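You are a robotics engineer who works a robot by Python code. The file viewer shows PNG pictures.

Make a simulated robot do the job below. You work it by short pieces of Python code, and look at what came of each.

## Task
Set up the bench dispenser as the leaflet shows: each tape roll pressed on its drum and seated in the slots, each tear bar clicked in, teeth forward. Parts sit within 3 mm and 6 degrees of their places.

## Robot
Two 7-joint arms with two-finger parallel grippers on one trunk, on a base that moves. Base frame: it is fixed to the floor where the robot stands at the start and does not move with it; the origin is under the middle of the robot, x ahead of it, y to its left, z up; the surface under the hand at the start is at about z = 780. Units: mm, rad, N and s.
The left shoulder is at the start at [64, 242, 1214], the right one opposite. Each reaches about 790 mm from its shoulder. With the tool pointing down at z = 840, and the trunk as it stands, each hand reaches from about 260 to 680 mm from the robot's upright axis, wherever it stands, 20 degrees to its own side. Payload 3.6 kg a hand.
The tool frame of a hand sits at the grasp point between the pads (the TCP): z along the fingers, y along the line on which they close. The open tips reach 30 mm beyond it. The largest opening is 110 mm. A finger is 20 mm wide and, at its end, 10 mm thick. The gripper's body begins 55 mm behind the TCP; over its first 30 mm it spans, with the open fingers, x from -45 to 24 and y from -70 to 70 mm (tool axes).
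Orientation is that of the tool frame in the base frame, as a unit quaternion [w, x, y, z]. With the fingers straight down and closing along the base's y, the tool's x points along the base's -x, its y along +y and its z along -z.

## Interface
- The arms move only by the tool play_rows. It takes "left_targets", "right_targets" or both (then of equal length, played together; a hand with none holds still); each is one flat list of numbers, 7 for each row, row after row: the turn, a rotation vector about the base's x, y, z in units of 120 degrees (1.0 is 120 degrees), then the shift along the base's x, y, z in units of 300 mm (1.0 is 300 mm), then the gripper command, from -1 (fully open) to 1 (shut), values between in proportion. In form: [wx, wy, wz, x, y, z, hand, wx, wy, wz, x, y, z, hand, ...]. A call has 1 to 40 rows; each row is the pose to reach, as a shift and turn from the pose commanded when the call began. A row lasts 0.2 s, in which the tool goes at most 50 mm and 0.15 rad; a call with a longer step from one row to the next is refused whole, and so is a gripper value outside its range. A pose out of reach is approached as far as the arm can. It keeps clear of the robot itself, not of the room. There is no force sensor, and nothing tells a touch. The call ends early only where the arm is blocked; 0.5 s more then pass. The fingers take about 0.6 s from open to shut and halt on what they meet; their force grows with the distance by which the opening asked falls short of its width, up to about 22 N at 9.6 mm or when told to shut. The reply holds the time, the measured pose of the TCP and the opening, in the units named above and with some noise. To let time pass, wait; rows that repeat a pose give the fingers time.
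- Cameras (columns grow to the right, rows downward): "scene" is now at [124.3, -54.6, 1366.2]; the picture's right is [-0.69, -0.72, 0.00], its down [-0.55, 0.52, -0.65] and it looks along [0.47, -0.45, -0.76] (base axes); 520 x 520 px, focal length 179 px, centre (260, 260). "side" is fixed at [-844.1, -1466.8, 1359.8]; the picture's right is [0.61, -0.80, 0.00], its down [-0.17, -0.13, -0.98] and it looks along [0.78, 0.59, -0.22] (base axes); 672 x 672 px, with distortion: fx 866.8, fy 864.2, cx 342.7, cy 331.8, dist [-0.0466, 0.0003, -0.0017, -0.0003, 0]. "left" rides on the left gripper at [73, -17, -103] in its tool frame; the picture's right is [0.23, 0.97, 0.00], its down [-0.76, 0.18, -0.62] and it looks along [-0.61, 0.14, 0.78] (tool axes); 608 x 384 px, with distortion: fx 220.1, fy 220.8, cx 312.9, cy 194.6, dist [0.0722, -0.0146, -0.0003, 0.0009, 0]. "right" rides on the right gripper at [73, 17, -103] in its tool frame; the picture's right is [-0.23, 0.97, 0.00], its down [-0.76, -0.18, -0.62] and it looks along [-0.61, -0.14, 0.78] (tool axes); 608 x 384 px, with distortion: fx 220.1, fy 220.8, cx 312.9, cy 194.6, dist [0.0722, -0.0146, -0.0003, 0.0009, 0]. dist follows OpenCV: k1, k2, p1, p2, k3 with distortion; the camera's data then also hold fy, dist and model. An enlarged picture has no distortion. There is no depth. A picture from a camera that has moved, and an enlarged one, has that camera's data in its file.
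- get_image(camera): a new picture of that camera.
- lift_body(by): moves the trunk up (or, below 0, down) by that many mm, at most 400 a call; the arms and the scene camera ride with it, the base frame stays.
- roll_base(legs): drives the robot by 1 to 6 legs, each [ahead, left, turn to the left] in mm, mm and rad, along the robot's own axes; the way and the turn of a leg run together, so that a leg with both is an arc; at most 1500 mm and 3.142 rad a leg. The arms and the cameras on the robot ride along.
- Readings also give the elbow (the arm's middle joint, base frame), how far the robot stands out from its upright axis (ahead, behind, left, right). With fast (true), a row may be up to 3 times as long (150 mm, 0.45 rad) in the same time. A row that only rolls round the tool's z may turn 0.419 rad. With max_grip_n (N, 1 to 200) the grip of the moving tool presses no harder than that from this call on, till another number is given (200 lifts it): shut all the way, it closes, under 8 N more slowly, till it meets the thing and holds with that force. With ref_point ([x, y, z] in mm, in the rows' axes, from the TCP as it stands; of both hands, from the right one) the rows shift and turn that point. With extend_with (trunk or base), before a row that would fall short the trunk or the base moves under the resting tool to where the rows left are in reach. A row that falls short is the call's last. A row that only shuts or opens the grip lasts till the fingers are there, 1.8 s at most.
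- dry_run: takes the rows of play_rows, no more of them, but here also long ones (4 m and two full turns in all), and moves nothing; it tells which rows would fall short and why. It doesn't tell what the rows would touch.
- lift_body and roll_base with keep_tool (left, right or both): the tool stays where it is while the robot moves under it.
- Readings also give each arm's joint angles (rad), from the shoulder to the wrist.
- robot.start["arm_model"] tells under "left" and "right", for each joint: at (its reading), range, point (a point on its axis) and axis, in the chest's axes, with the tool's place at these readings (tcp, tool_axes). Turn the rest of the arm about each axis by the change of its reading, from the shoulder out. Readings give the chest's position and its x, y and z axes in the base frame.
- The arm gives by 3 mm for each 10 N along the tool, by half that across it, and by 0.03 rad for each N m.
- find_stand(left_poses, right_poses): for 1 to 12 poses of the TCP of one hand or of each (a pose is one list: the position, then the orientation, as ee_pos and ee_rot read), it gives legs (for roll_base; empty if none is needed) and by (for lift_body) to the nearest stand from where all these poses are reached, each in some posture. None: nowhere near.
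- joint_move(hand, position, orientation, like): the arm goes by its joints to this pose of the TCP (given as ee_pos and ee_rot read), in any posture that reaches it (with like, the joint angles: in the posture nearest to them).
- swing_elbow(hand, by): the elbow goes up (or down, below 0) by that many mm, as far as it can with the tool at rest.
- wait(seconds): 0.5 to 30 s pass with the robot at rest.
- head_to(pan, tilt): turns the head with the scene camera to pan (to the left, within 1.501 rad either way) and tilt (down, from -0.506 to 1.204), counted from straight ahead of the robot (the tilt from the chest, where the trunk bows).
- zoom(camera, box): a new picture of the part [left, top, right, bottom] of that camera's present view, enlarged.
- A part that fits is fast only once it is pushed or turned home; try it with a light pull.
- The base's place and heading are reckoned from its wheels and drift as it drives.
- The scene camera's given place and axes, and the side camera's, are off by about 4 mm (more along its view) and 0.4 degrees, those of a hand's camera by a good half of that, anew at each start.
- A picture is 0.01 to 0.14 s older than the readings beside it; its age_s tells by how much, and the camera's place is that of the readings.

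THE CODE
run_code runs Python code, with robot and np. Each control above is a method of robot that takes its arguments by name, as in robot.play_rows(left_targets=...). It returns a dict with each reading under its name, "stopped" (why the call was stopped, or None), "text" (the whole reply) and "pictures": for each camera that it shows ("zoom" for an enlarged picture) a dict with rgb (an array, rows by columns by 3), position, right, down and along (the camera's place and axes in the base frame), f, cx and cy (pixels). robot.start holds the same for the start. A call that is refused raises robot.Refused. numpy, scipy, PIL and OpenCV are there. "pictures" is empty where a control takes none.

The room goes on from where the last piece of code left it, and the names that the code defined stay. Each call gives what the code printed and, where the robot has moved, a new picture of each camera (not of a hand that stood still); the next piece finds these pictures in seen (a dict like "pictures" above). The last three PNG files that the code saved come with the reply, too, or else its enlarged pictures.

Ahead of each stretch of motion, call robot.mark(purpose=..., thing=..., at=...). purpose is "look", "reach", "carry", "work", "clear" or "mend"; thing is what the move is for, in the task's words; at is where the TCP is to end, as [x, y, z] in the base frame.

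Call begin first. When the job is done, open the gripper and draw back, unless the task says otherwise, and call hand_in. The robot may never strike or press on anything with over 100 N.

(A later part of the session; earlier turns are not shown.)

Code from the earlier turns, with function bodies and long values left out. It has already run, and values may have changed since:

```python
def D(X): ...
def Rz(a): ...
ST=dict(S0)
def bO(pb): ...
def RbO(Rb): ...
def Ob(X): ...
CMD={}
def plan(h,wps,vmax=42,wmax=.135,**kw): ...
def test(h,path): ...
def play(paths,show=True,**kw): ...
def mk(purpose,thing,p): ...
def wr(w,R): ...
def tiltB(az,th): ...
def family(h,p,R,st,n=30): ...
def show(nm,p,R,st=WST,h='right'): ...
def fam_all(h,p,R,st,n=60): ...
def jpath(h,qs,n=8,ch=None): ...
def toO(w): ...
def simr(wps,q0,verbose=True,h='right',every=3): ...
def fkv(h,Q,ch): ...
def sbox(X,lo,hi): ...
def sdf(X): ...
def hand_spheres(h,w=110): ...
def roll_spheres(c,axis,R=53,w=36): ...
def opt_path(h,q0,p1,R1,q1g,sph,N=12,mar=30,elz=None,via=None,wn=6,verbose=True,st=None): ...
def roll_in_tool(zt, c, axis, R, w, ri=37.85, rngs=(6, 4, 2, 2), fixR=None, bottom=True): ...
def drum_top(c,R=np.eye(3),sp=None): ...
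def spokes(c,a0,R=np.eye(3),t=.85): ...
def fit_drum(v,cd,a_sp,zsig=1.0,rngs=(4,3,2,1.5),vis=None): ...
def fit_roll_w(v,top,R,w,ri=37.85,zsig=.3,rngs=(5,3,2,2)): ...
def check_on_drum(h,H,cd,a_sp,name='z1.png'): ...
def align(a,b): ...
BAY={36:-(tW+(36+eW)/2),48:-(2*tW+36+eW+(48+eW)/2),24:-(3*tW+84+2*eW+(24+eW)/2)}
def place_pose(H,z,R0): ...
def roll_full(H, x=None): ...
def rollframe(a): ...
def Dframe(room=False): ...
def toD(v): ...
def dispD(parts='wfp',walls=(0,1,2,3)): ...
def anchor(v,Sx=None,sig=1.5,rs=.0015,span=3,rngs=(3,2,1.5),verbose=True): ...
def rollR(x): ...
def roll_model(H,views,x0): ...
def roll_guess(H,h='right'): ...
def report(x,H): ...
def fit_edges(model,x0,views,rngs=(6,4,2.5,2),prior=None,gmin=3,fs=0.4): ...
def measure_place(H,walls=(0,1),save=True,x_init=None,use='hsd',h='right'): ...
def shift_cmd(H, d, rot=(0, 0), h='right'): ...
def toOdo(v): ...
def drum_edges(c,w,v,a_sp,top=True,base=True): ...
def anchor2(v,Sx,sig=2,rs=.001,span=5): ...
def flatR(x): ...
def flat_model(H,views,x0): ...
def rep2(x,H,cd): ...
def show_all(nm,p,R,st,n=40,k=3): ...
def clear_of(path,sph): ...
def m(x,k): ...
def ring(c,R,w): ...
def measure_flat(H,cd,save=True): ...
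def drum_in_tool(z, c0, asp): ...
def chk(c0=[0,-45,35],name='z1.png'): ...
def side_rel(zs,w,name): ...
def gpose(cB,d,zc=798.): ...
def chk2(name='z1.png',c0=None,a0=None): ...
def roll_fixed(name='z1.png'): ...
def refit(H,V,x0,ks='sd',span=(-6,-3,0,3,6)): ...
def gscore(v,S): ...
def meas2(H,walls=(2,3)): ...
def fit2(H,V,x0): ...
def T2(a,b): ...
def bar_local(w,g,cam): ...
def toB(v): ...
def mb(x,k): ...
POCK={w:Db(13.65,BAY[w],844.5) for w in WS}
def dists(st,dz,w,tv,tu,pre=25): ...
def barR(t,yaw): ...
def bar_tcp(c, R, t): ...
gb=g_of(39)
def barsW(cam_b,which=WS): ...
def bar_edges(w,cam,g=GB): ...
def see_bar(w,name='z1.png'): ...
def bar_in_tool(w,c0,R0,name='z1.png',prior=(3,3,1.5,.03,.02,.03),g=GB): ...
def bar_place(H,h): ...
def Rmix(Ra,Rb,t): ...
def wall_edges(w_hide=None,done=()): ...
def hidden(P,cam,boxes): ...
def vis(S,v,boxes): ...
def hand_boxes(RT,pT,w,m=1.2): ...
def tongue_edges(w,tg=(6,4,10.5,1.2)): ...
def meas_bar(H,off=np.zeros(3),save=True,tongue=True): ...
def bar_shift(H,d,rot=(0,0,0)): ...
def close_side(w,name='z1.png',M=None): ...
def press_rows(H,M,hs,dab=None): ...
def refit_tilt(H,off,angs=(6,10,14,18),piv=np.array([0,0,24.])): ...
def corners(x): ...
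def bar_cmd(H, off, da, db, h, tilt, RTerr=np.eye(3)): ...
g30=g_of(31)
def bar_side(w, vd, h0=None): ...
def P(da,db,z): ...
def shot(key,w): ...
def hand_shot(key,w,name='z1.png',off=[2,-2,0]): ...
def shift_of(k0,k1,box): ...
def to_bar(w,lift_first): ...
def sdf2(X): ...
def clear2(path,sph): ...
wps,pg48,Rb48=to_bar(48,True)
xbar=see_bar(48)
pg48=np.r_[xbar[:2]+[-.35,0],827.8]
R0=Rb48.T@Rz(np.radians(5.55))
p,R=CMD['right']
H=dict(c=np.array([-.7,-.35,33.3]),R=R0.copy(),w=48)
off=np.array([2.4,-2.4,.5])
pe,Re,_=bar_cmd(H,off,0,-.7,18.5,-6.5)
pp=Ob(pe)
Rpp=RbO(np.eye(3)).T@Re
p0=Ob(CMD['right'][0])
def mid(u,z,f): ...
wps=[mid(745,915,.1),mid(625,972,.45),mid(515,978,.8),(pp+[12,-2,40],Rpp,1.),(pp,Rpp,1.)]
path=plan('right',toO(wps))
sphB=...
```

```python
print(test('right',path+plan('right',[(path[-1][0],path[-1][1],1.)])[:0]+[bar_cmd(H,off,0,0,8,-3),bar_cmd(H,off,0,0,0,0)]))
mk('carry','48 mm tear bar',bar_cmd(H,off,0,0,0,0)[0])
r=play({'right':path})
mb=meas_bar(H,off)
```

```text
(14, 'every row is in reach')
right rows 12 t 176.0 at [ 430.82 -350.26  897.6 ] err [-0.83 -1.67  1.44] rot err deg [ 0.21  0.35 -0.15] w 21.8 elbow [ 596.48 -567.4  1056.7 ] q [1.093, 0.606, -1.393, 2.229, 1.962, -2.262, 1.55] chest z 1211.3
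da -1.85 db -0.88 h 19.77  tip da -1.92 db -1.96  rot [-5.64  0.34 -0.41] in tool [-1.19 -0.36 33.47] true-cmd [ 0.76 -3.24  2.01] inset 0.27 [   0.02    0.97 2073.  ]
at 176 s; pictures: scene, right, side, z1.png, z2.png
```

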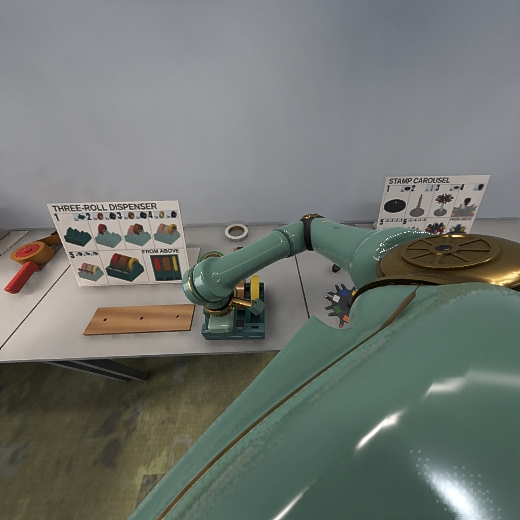

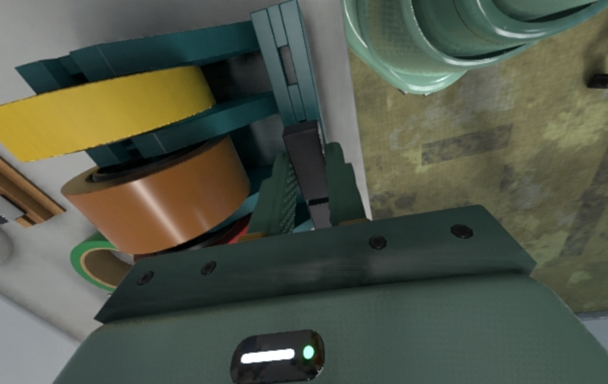

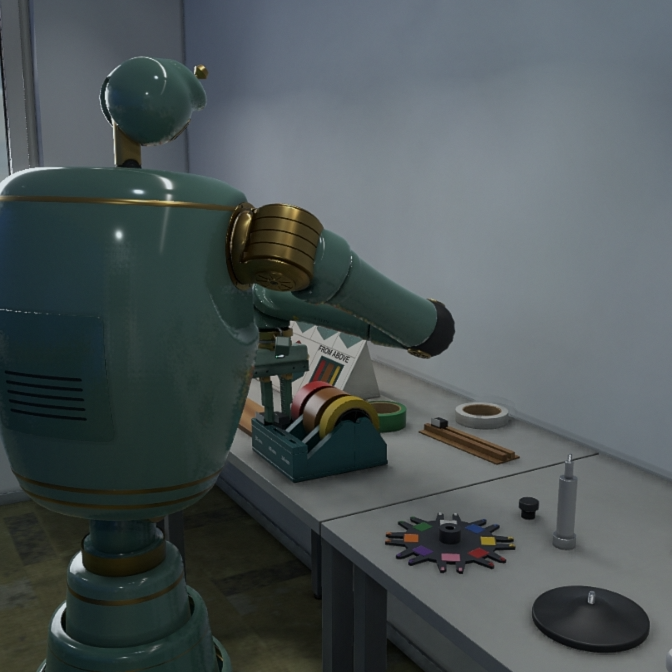

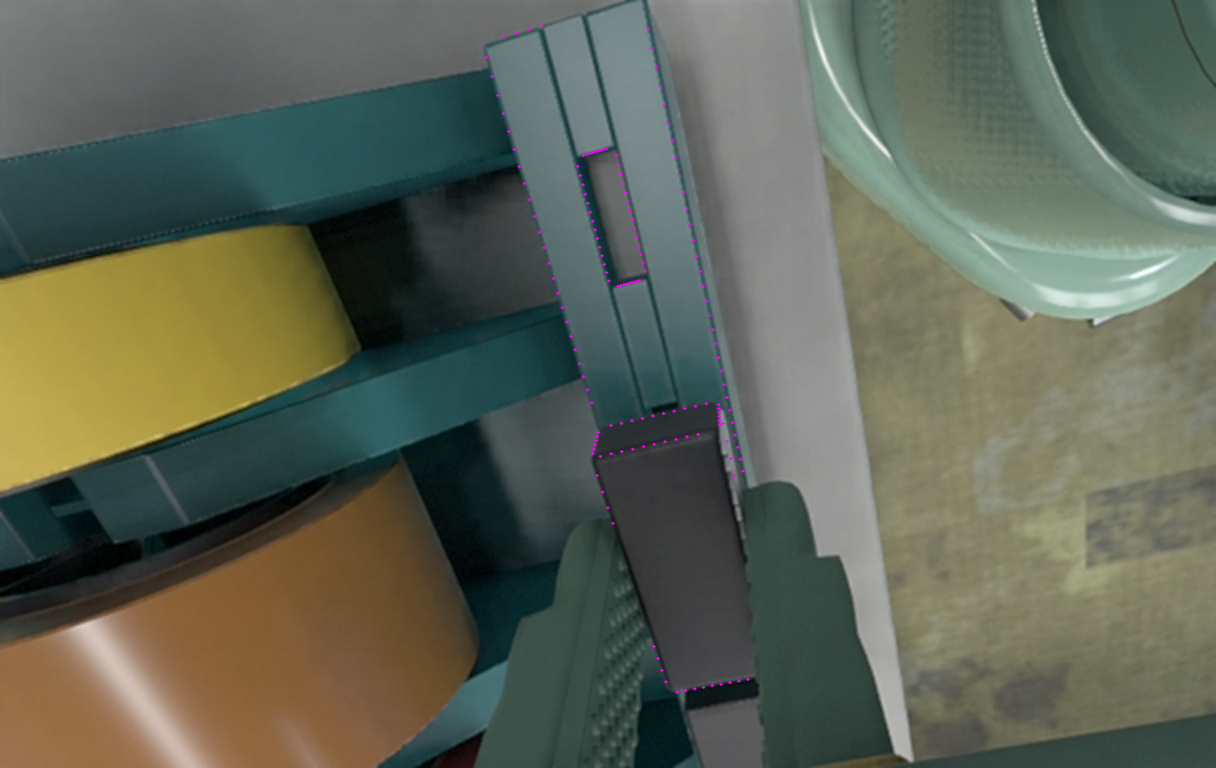

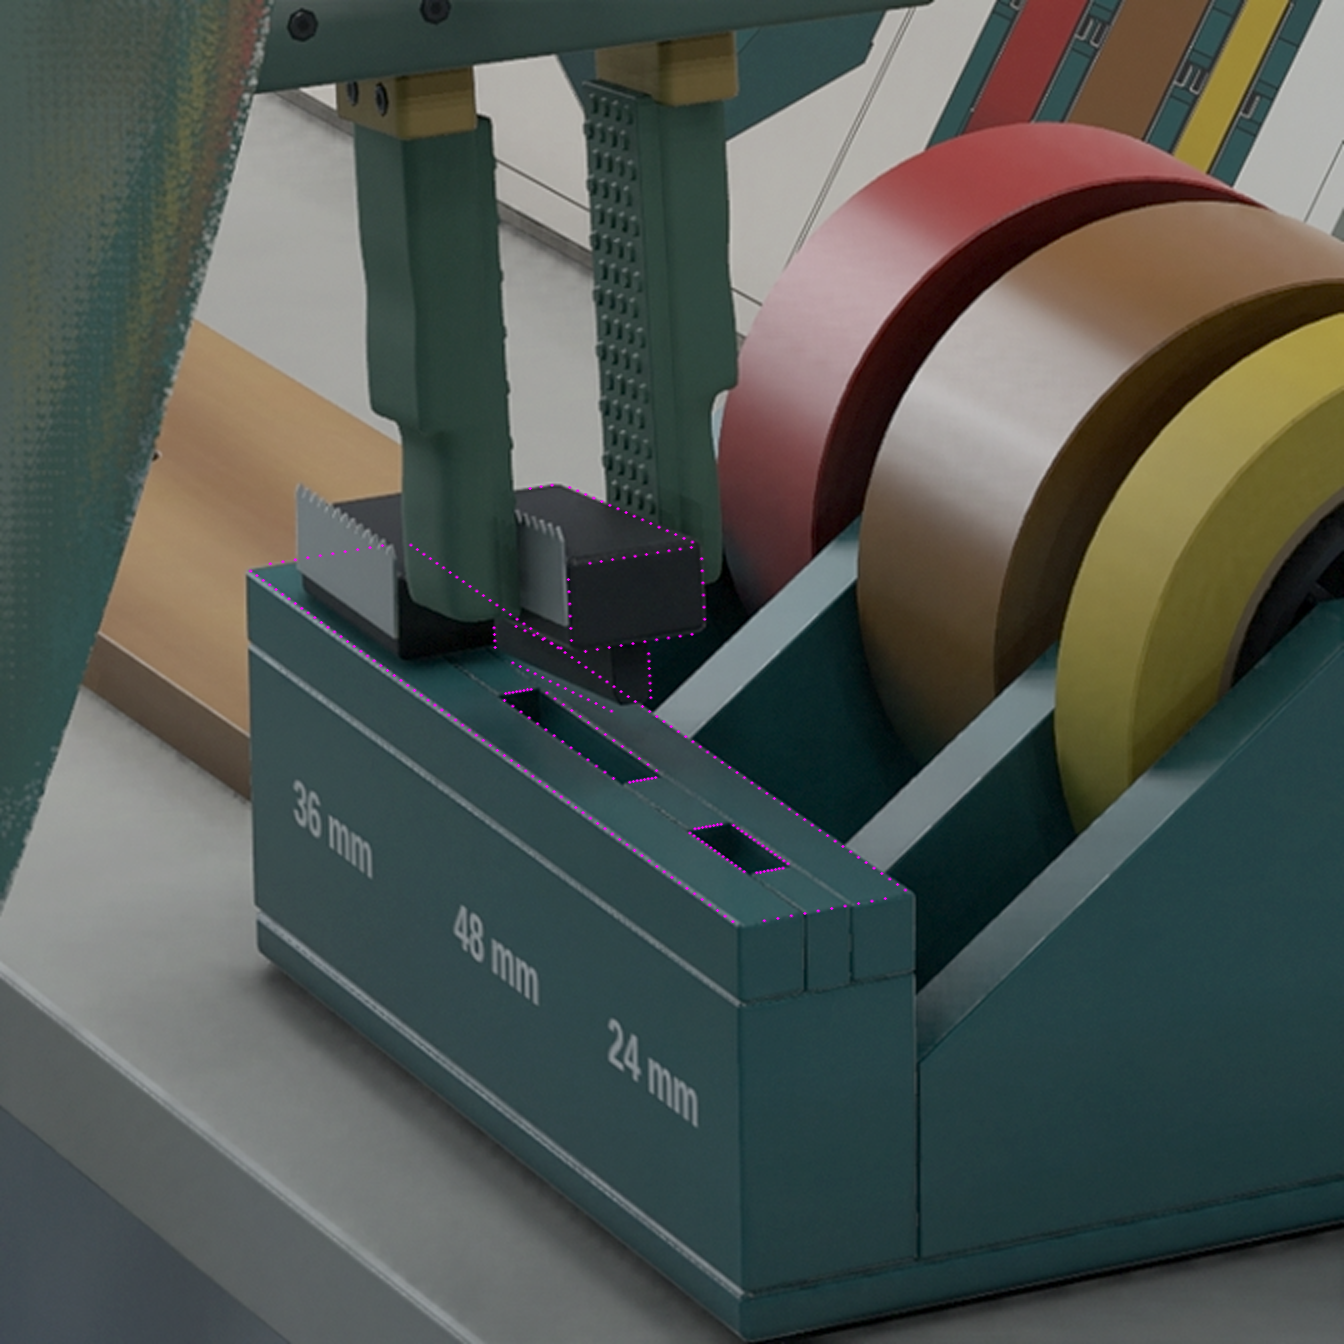

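```python
H['c']=np.array([-1.0,-.36,33.4]);off=np.array([1.2,-3.0,1.9])
path=[bar_cmd(H,off,0,-.7,16,-6.8),bar_cmd(H,off,0,-.7,13.7,-7)]
r=play({'right':path})
mb=meas_bar(H,off)
```

```text
right rows 2 t 176.6 at [ 433.72 -348.15  891.4 ] err [ 0.87 -0.14  1.33] rot err deg [ 0.23  0.25 -0.14] w 21.8 elbow [ 593.14 -570.03 1055.5 ] q [1.08, 0.599, -1.395, 2.203, 1.948, -2.258, 1.529] chest z 1211.3
da -0.14 db 0.34 h 13.34  tip da -0.18 db -0.88  rot [-6.4   0.18 -0.39] in tool [-1.01 -0.35 33.18] true-cmd [ 1.23 -2.19  1.34] inset 0.34 [   0.02    0.97 2067.  ]
at 177 s; pictures: scene, right, side, z1.png, z2.png
```

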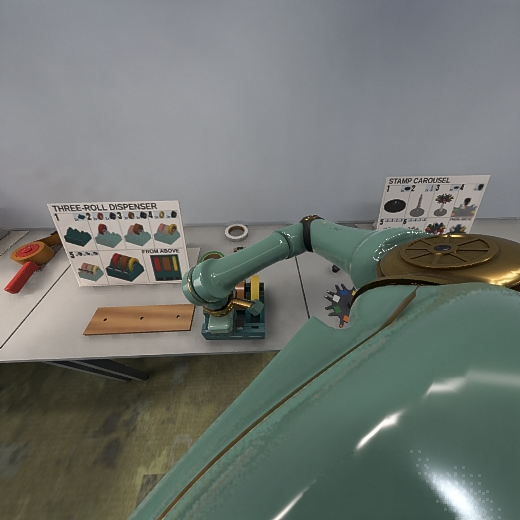

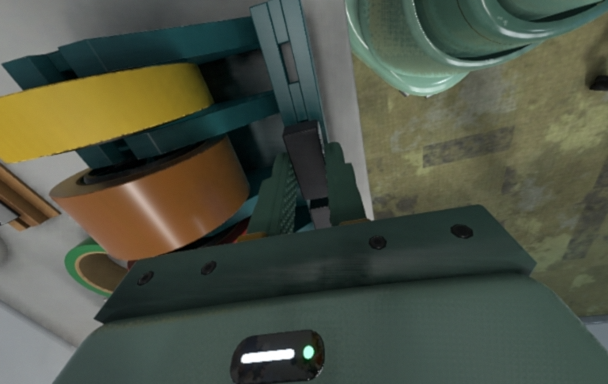

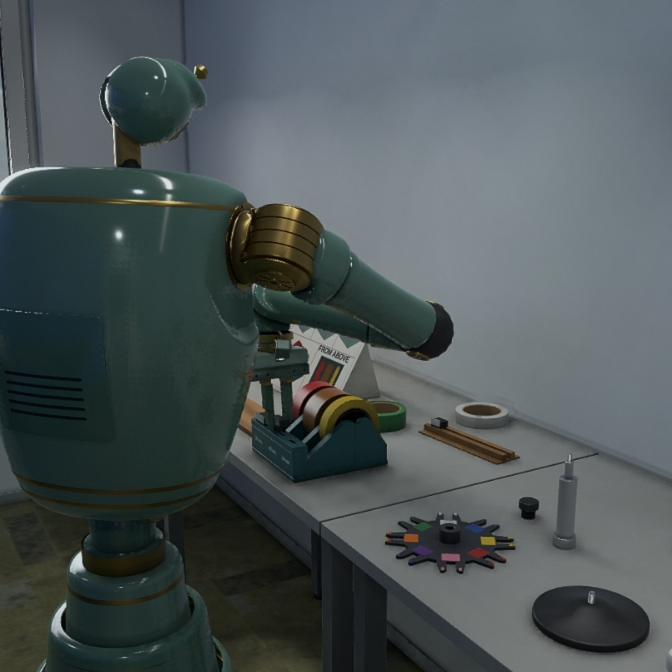

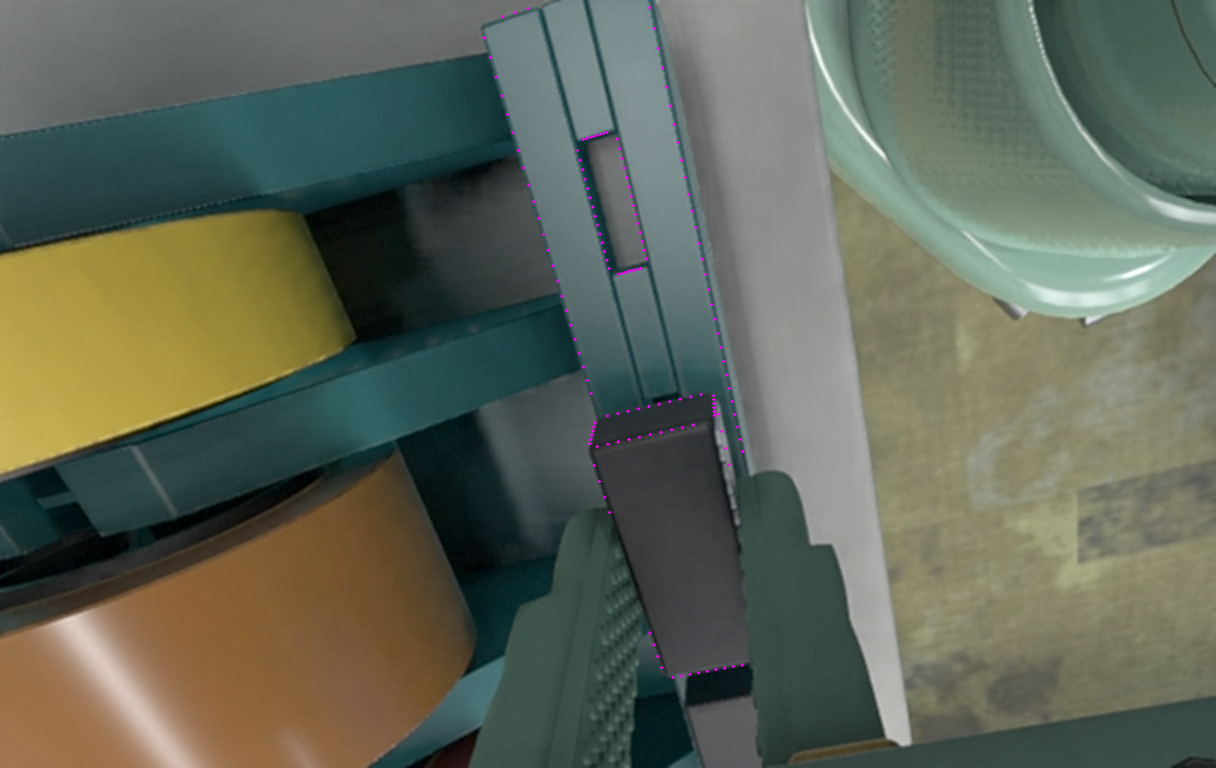

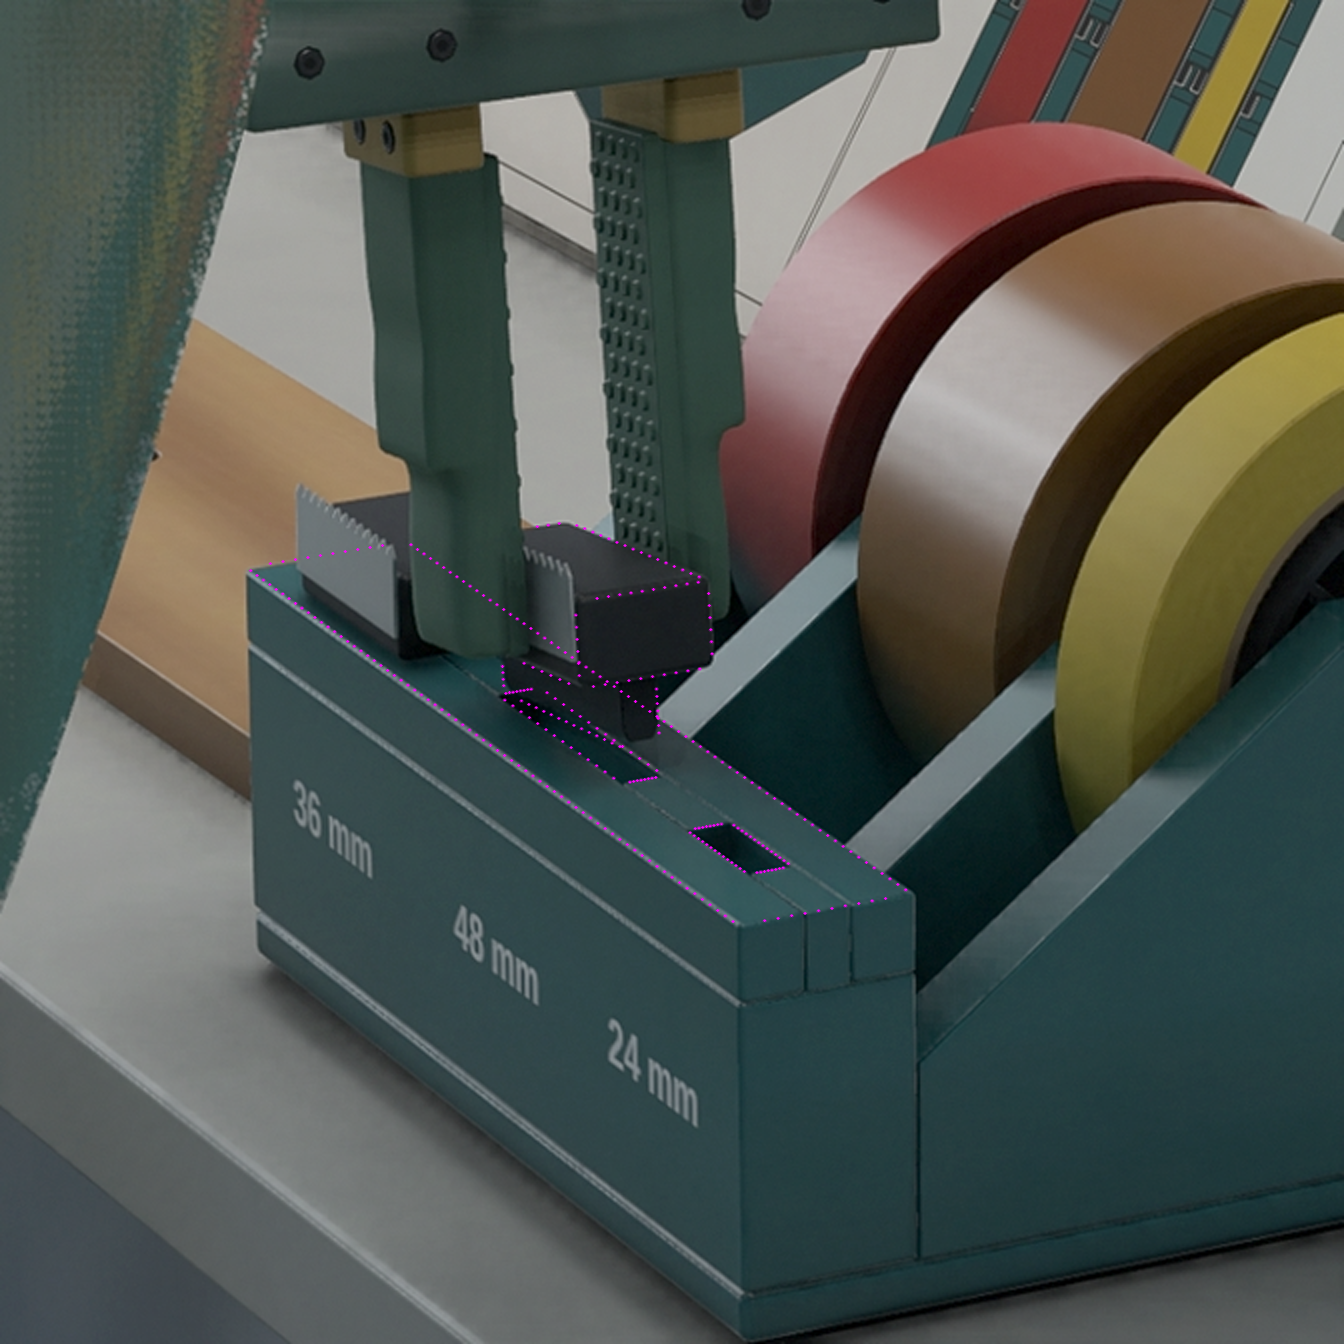

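```python
off=mb['off'].copy();H['c']=np.array([-1.0,-.35,33.25])
mk('work','48 mm tear bar',bar_cmd(H,off,0,0,0,0)[0])
seq=[(-.6,11.5,-7),(-.6,9.6,-7),(1.2,9.5,-7),(2.4,9.3,-7),(2.0,7.6,-5.4),(1.6,5.8,-3.8)]
path=[bar_cmd(H,off,0.1,db,h,t) for db,h,t in seq]
r=play({'right':path})
mb=meas_bar(H,off,tongue=False)
vd=close_side(48,'z3.png')
```

```text
right rows 6 t 178.1 at [ 433.79 -349.32  884.6 ] err [ 0.86 -0.9   1.89] rot err deg [-0.59  0.38 -0.04] w 21.8 elbow [ 586.79 -580.36 1039.8 ] q [1.009, 0.616, -1.349, 2.222, 1.864, -2.244, 1.485] chest z 1211.6
da -0.20 db 0.96 h 6.22  tip da -0.26 db 0.12  rot [-4.36  0.31 -0.13] in tool [-0.84 -0.27 33.03] true-cmd [ 1.22 -2.39  1.51] inset 0.41 [   0.02    0.98 2040.  ]
at 178 s; pictures: scene, right, side, z1.png, z2.png, z3.png
```

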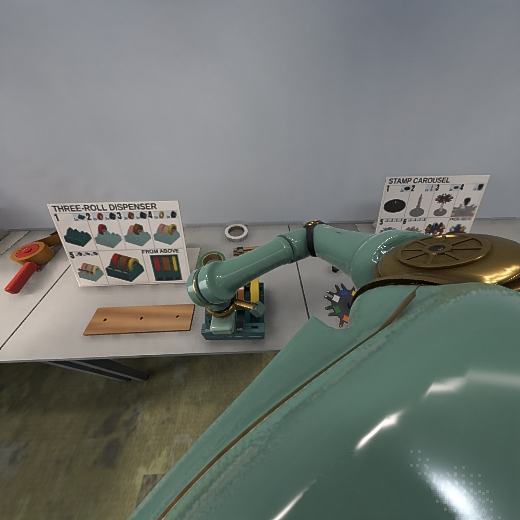

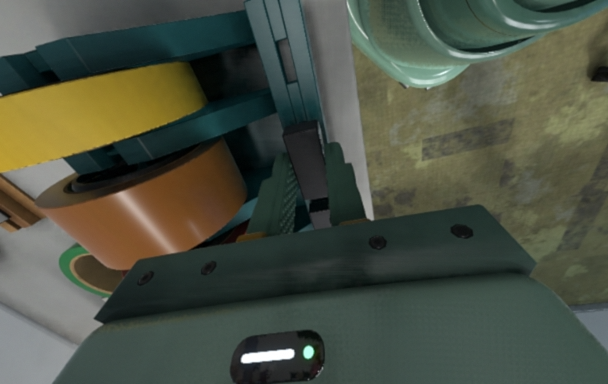

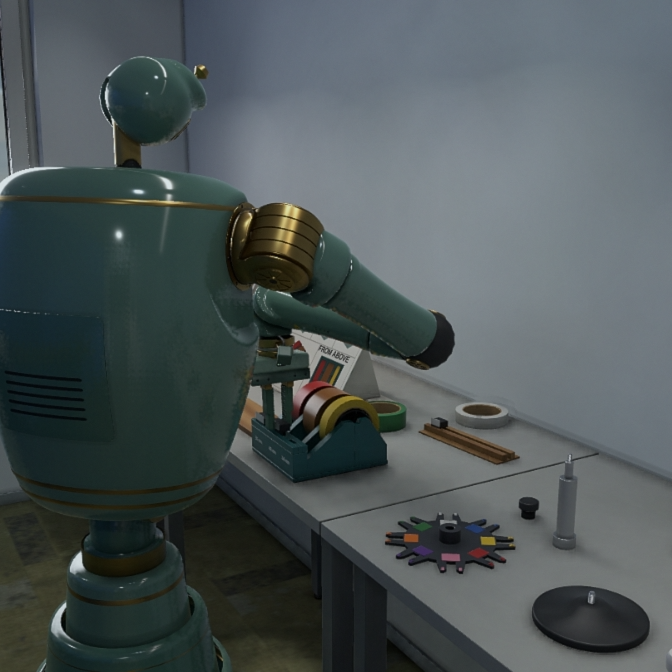

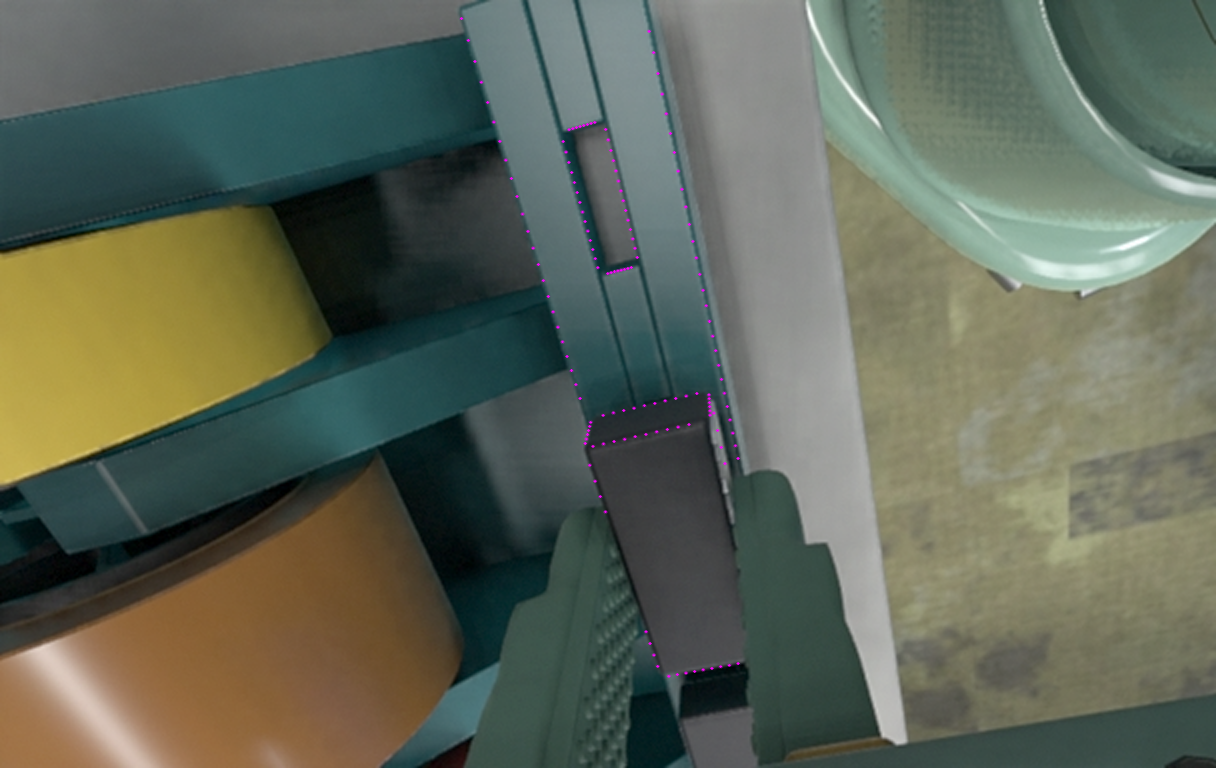

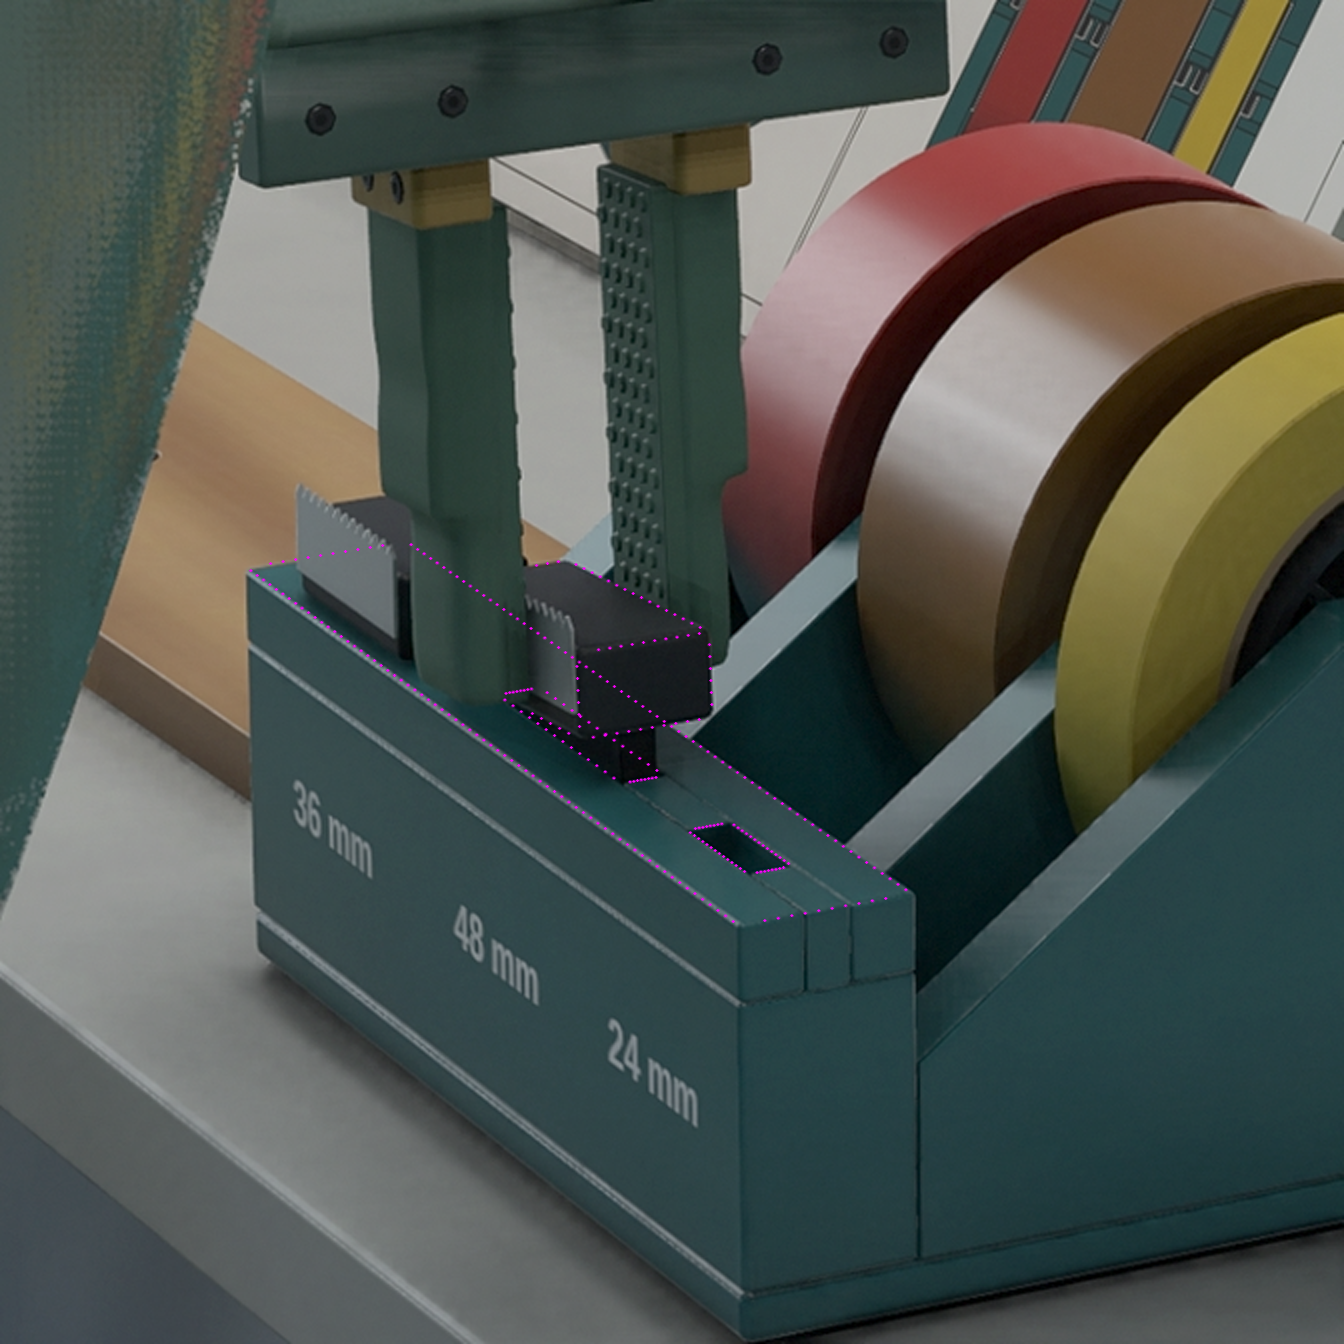

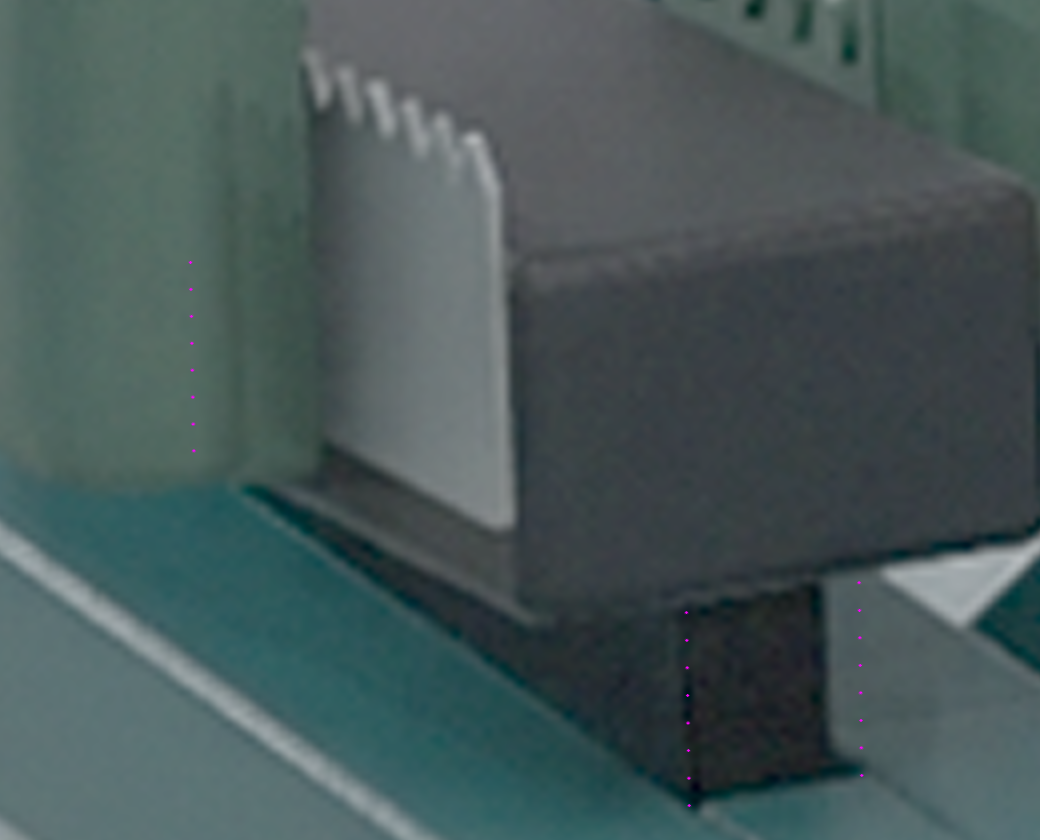

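```python
seq=[(1.0,3.8,-2),(.5,1.8,-.5),(.3,-.2,.4)]
path=[bar_cmd(H,off,0.25,db,h,t) for db,h,t in seq]
r=play({'right':path})
mb=meas_bar(H,off,tongue=False)
vd=close_side(48,'z3.png')
shot('48 held',48)
```

```text
right rows 3 t 179.1 at [ 434.22 -354.13  879.6 ] err [ 1.24 -1.94  2.89] rot err deg [-0.24  0.04  0.  ] w 21.8 elbow [ 579.74 -599.47 1030.9 ] q [0.927, 0.66, -1.304, 2.276, 1.728, -2.19, 1.419] chest z 1211.6
da -0.13 db -0.23 h 0.28  tip da -0.14 db -0.24  rot [-0.03  0.03 -0.03] in tool [-0.71 -0.2  33.04] true-cmd [ 1.01 -2.3   1.61] inset -0.10 [   0.01    0.99 2033.  ]
48 held back edge 0.10 blade edge -0.30 top 0.20 bottom 0.04
at 179 s; pictures: scene, right, side, z1.png, z2.png, z3.png
```

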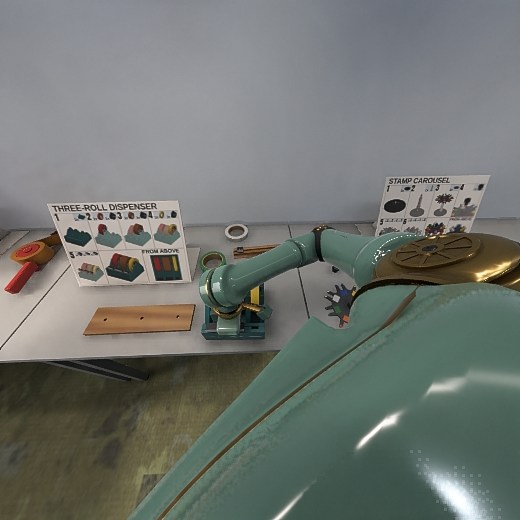

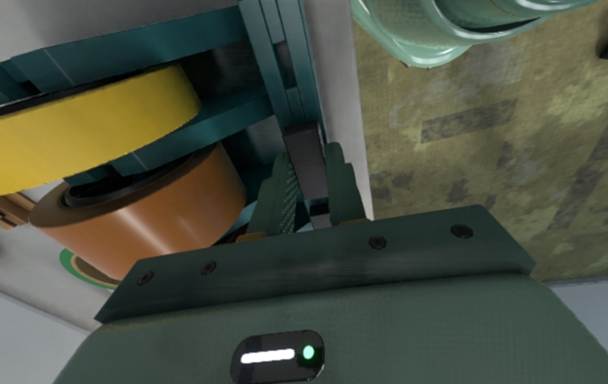

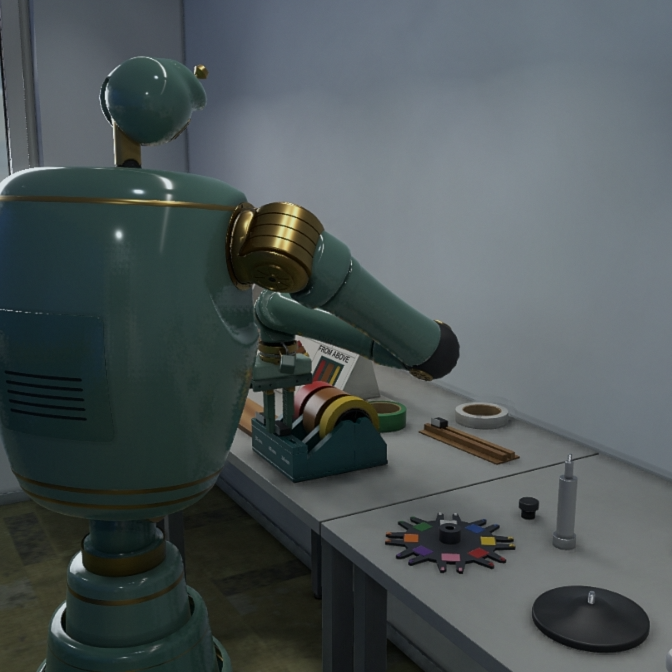

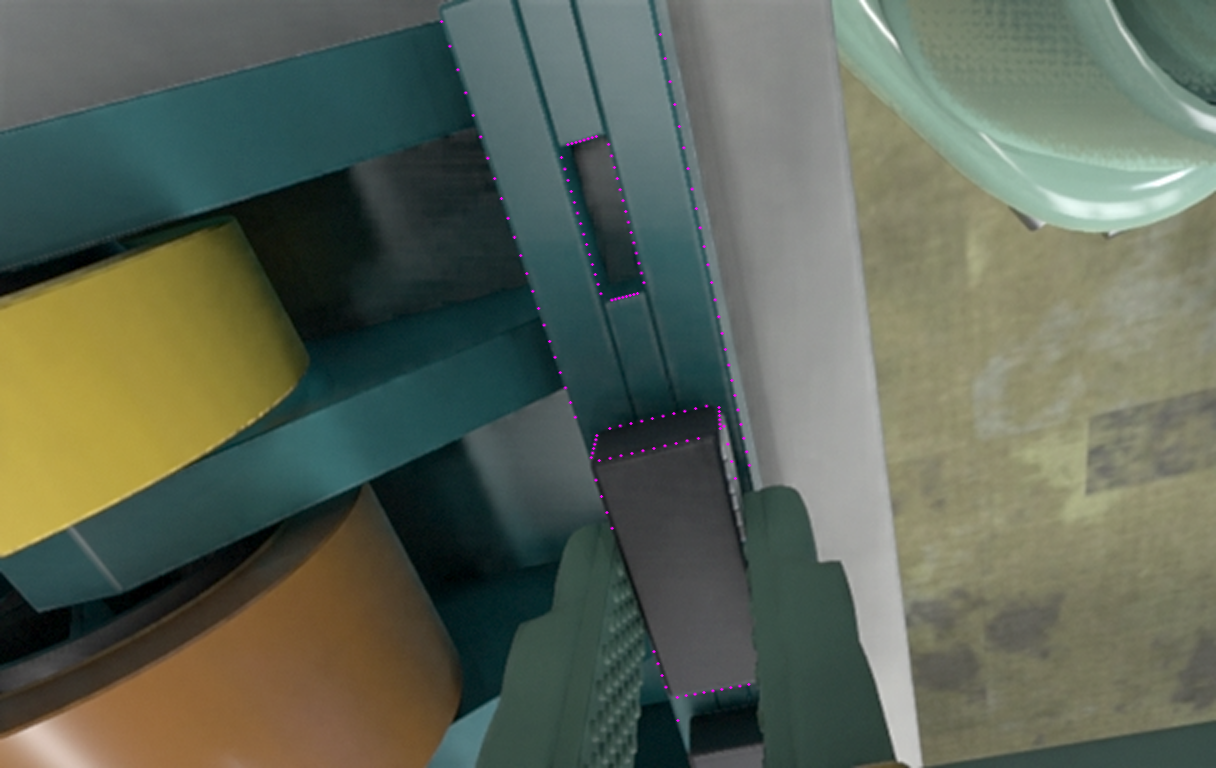

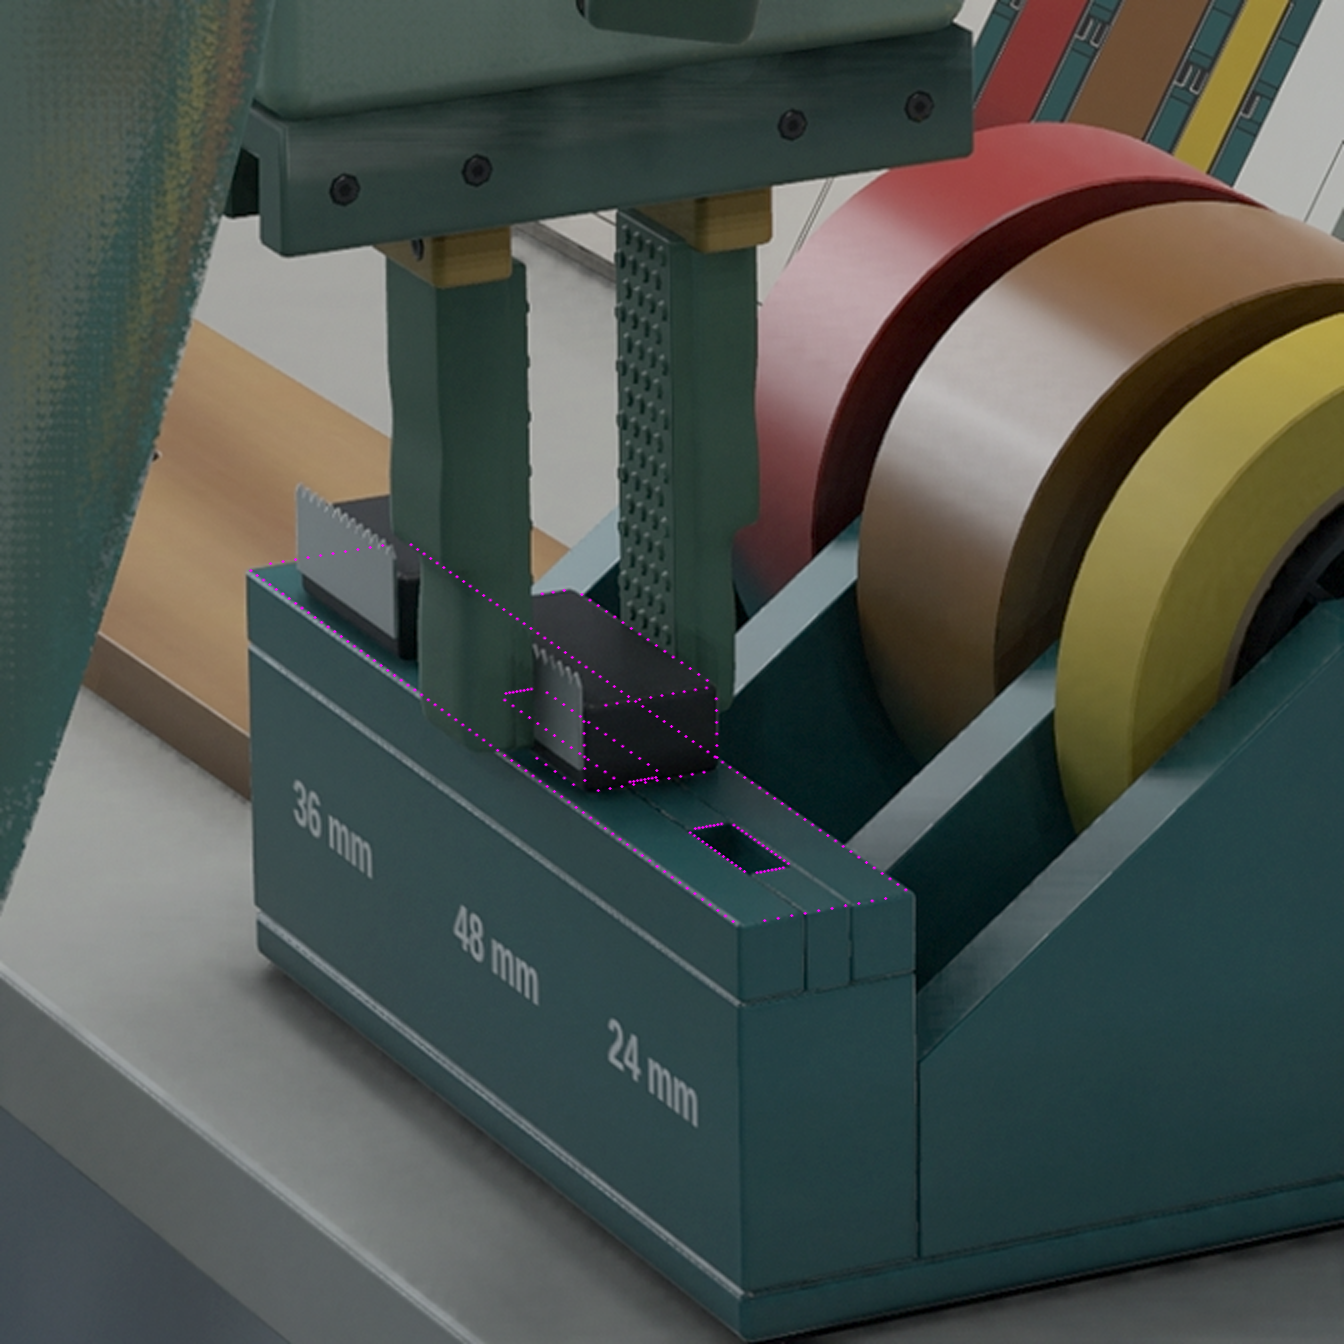

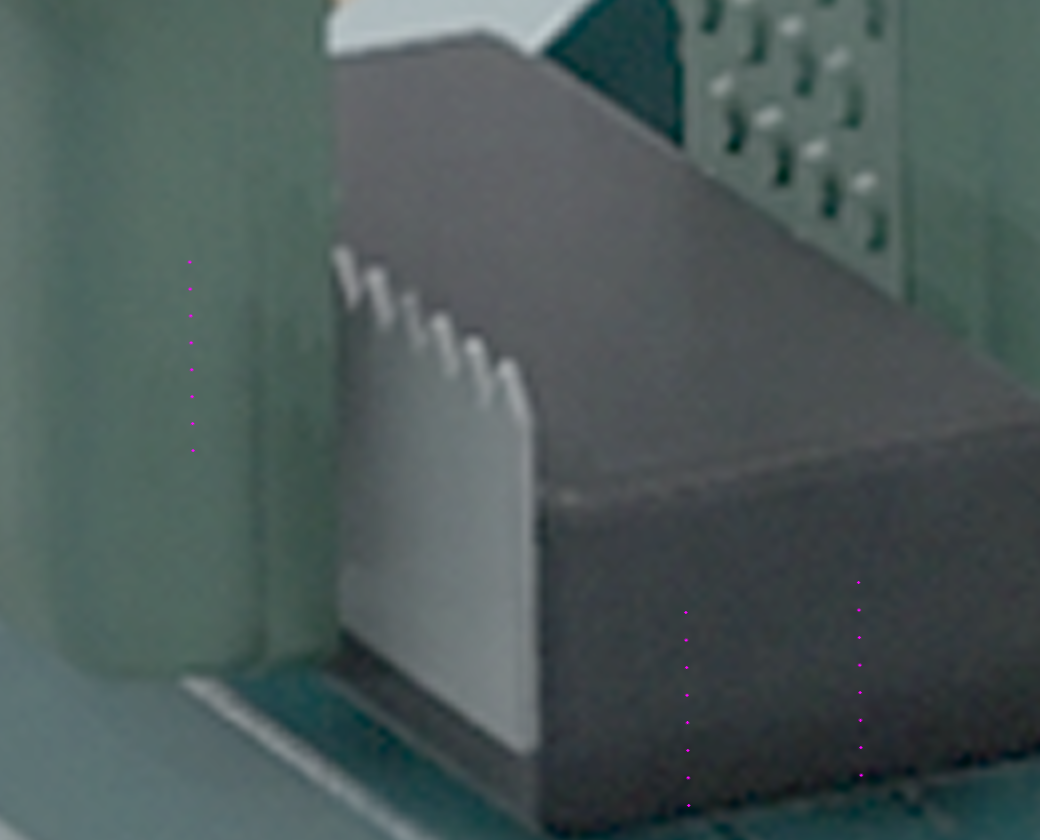

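```python
Rd_,td_=Dframe();ea,eb,ez=Rd_.T
pB=Rd_@np.array([13.65-1.0,BAY[48]+2.3,0.])+td_;R0_=Rd_@H['R'].T
p,Rc=CMD['right']
print(Rd_.T@(p-pB))
path=[(p,Rc,g30),(P(0.5,0,886),R0_,g30),(P(1.5,0,897),R0_,g30),(P(3,0,897),R0_,1.),(P(3,0,897),R0_,1.),(P(3,0,895),R0_,1.)]
print(test('right',path))
mk('work','48 mm tear bar',P(3,0,890))
r=play({'right':path})
shot('48 free',48);print(shift_of('48 held','48 free',(270,330,365,400)))
hand_shot('48 free',48,off=[1,-2.3,1]);vd=close_side(48,'z2.png')
```

```text
[ -0.33  -1.04 876.71]
(6, 'every row is in reach')
right rows 6 t 180.7 at [ 432.81 -352.89  897.9 ] err [-3.52 -1.64  2.9 ] rot err deg [0.39 0.57 0.16] w 1.1 elbow [ 590.56 -593.75 1045.7 ] q [0.988, 0.667, -1.304, 2.302, 1.808, -2.199, 1.452] chest z 1212.1
48 free back edge 0.82 blade edge -0.16 top -3.40 bottom -1.04
[5.88 2.63]
at 181 s; pictures: scene, right, side, z1.png, z2.png
```

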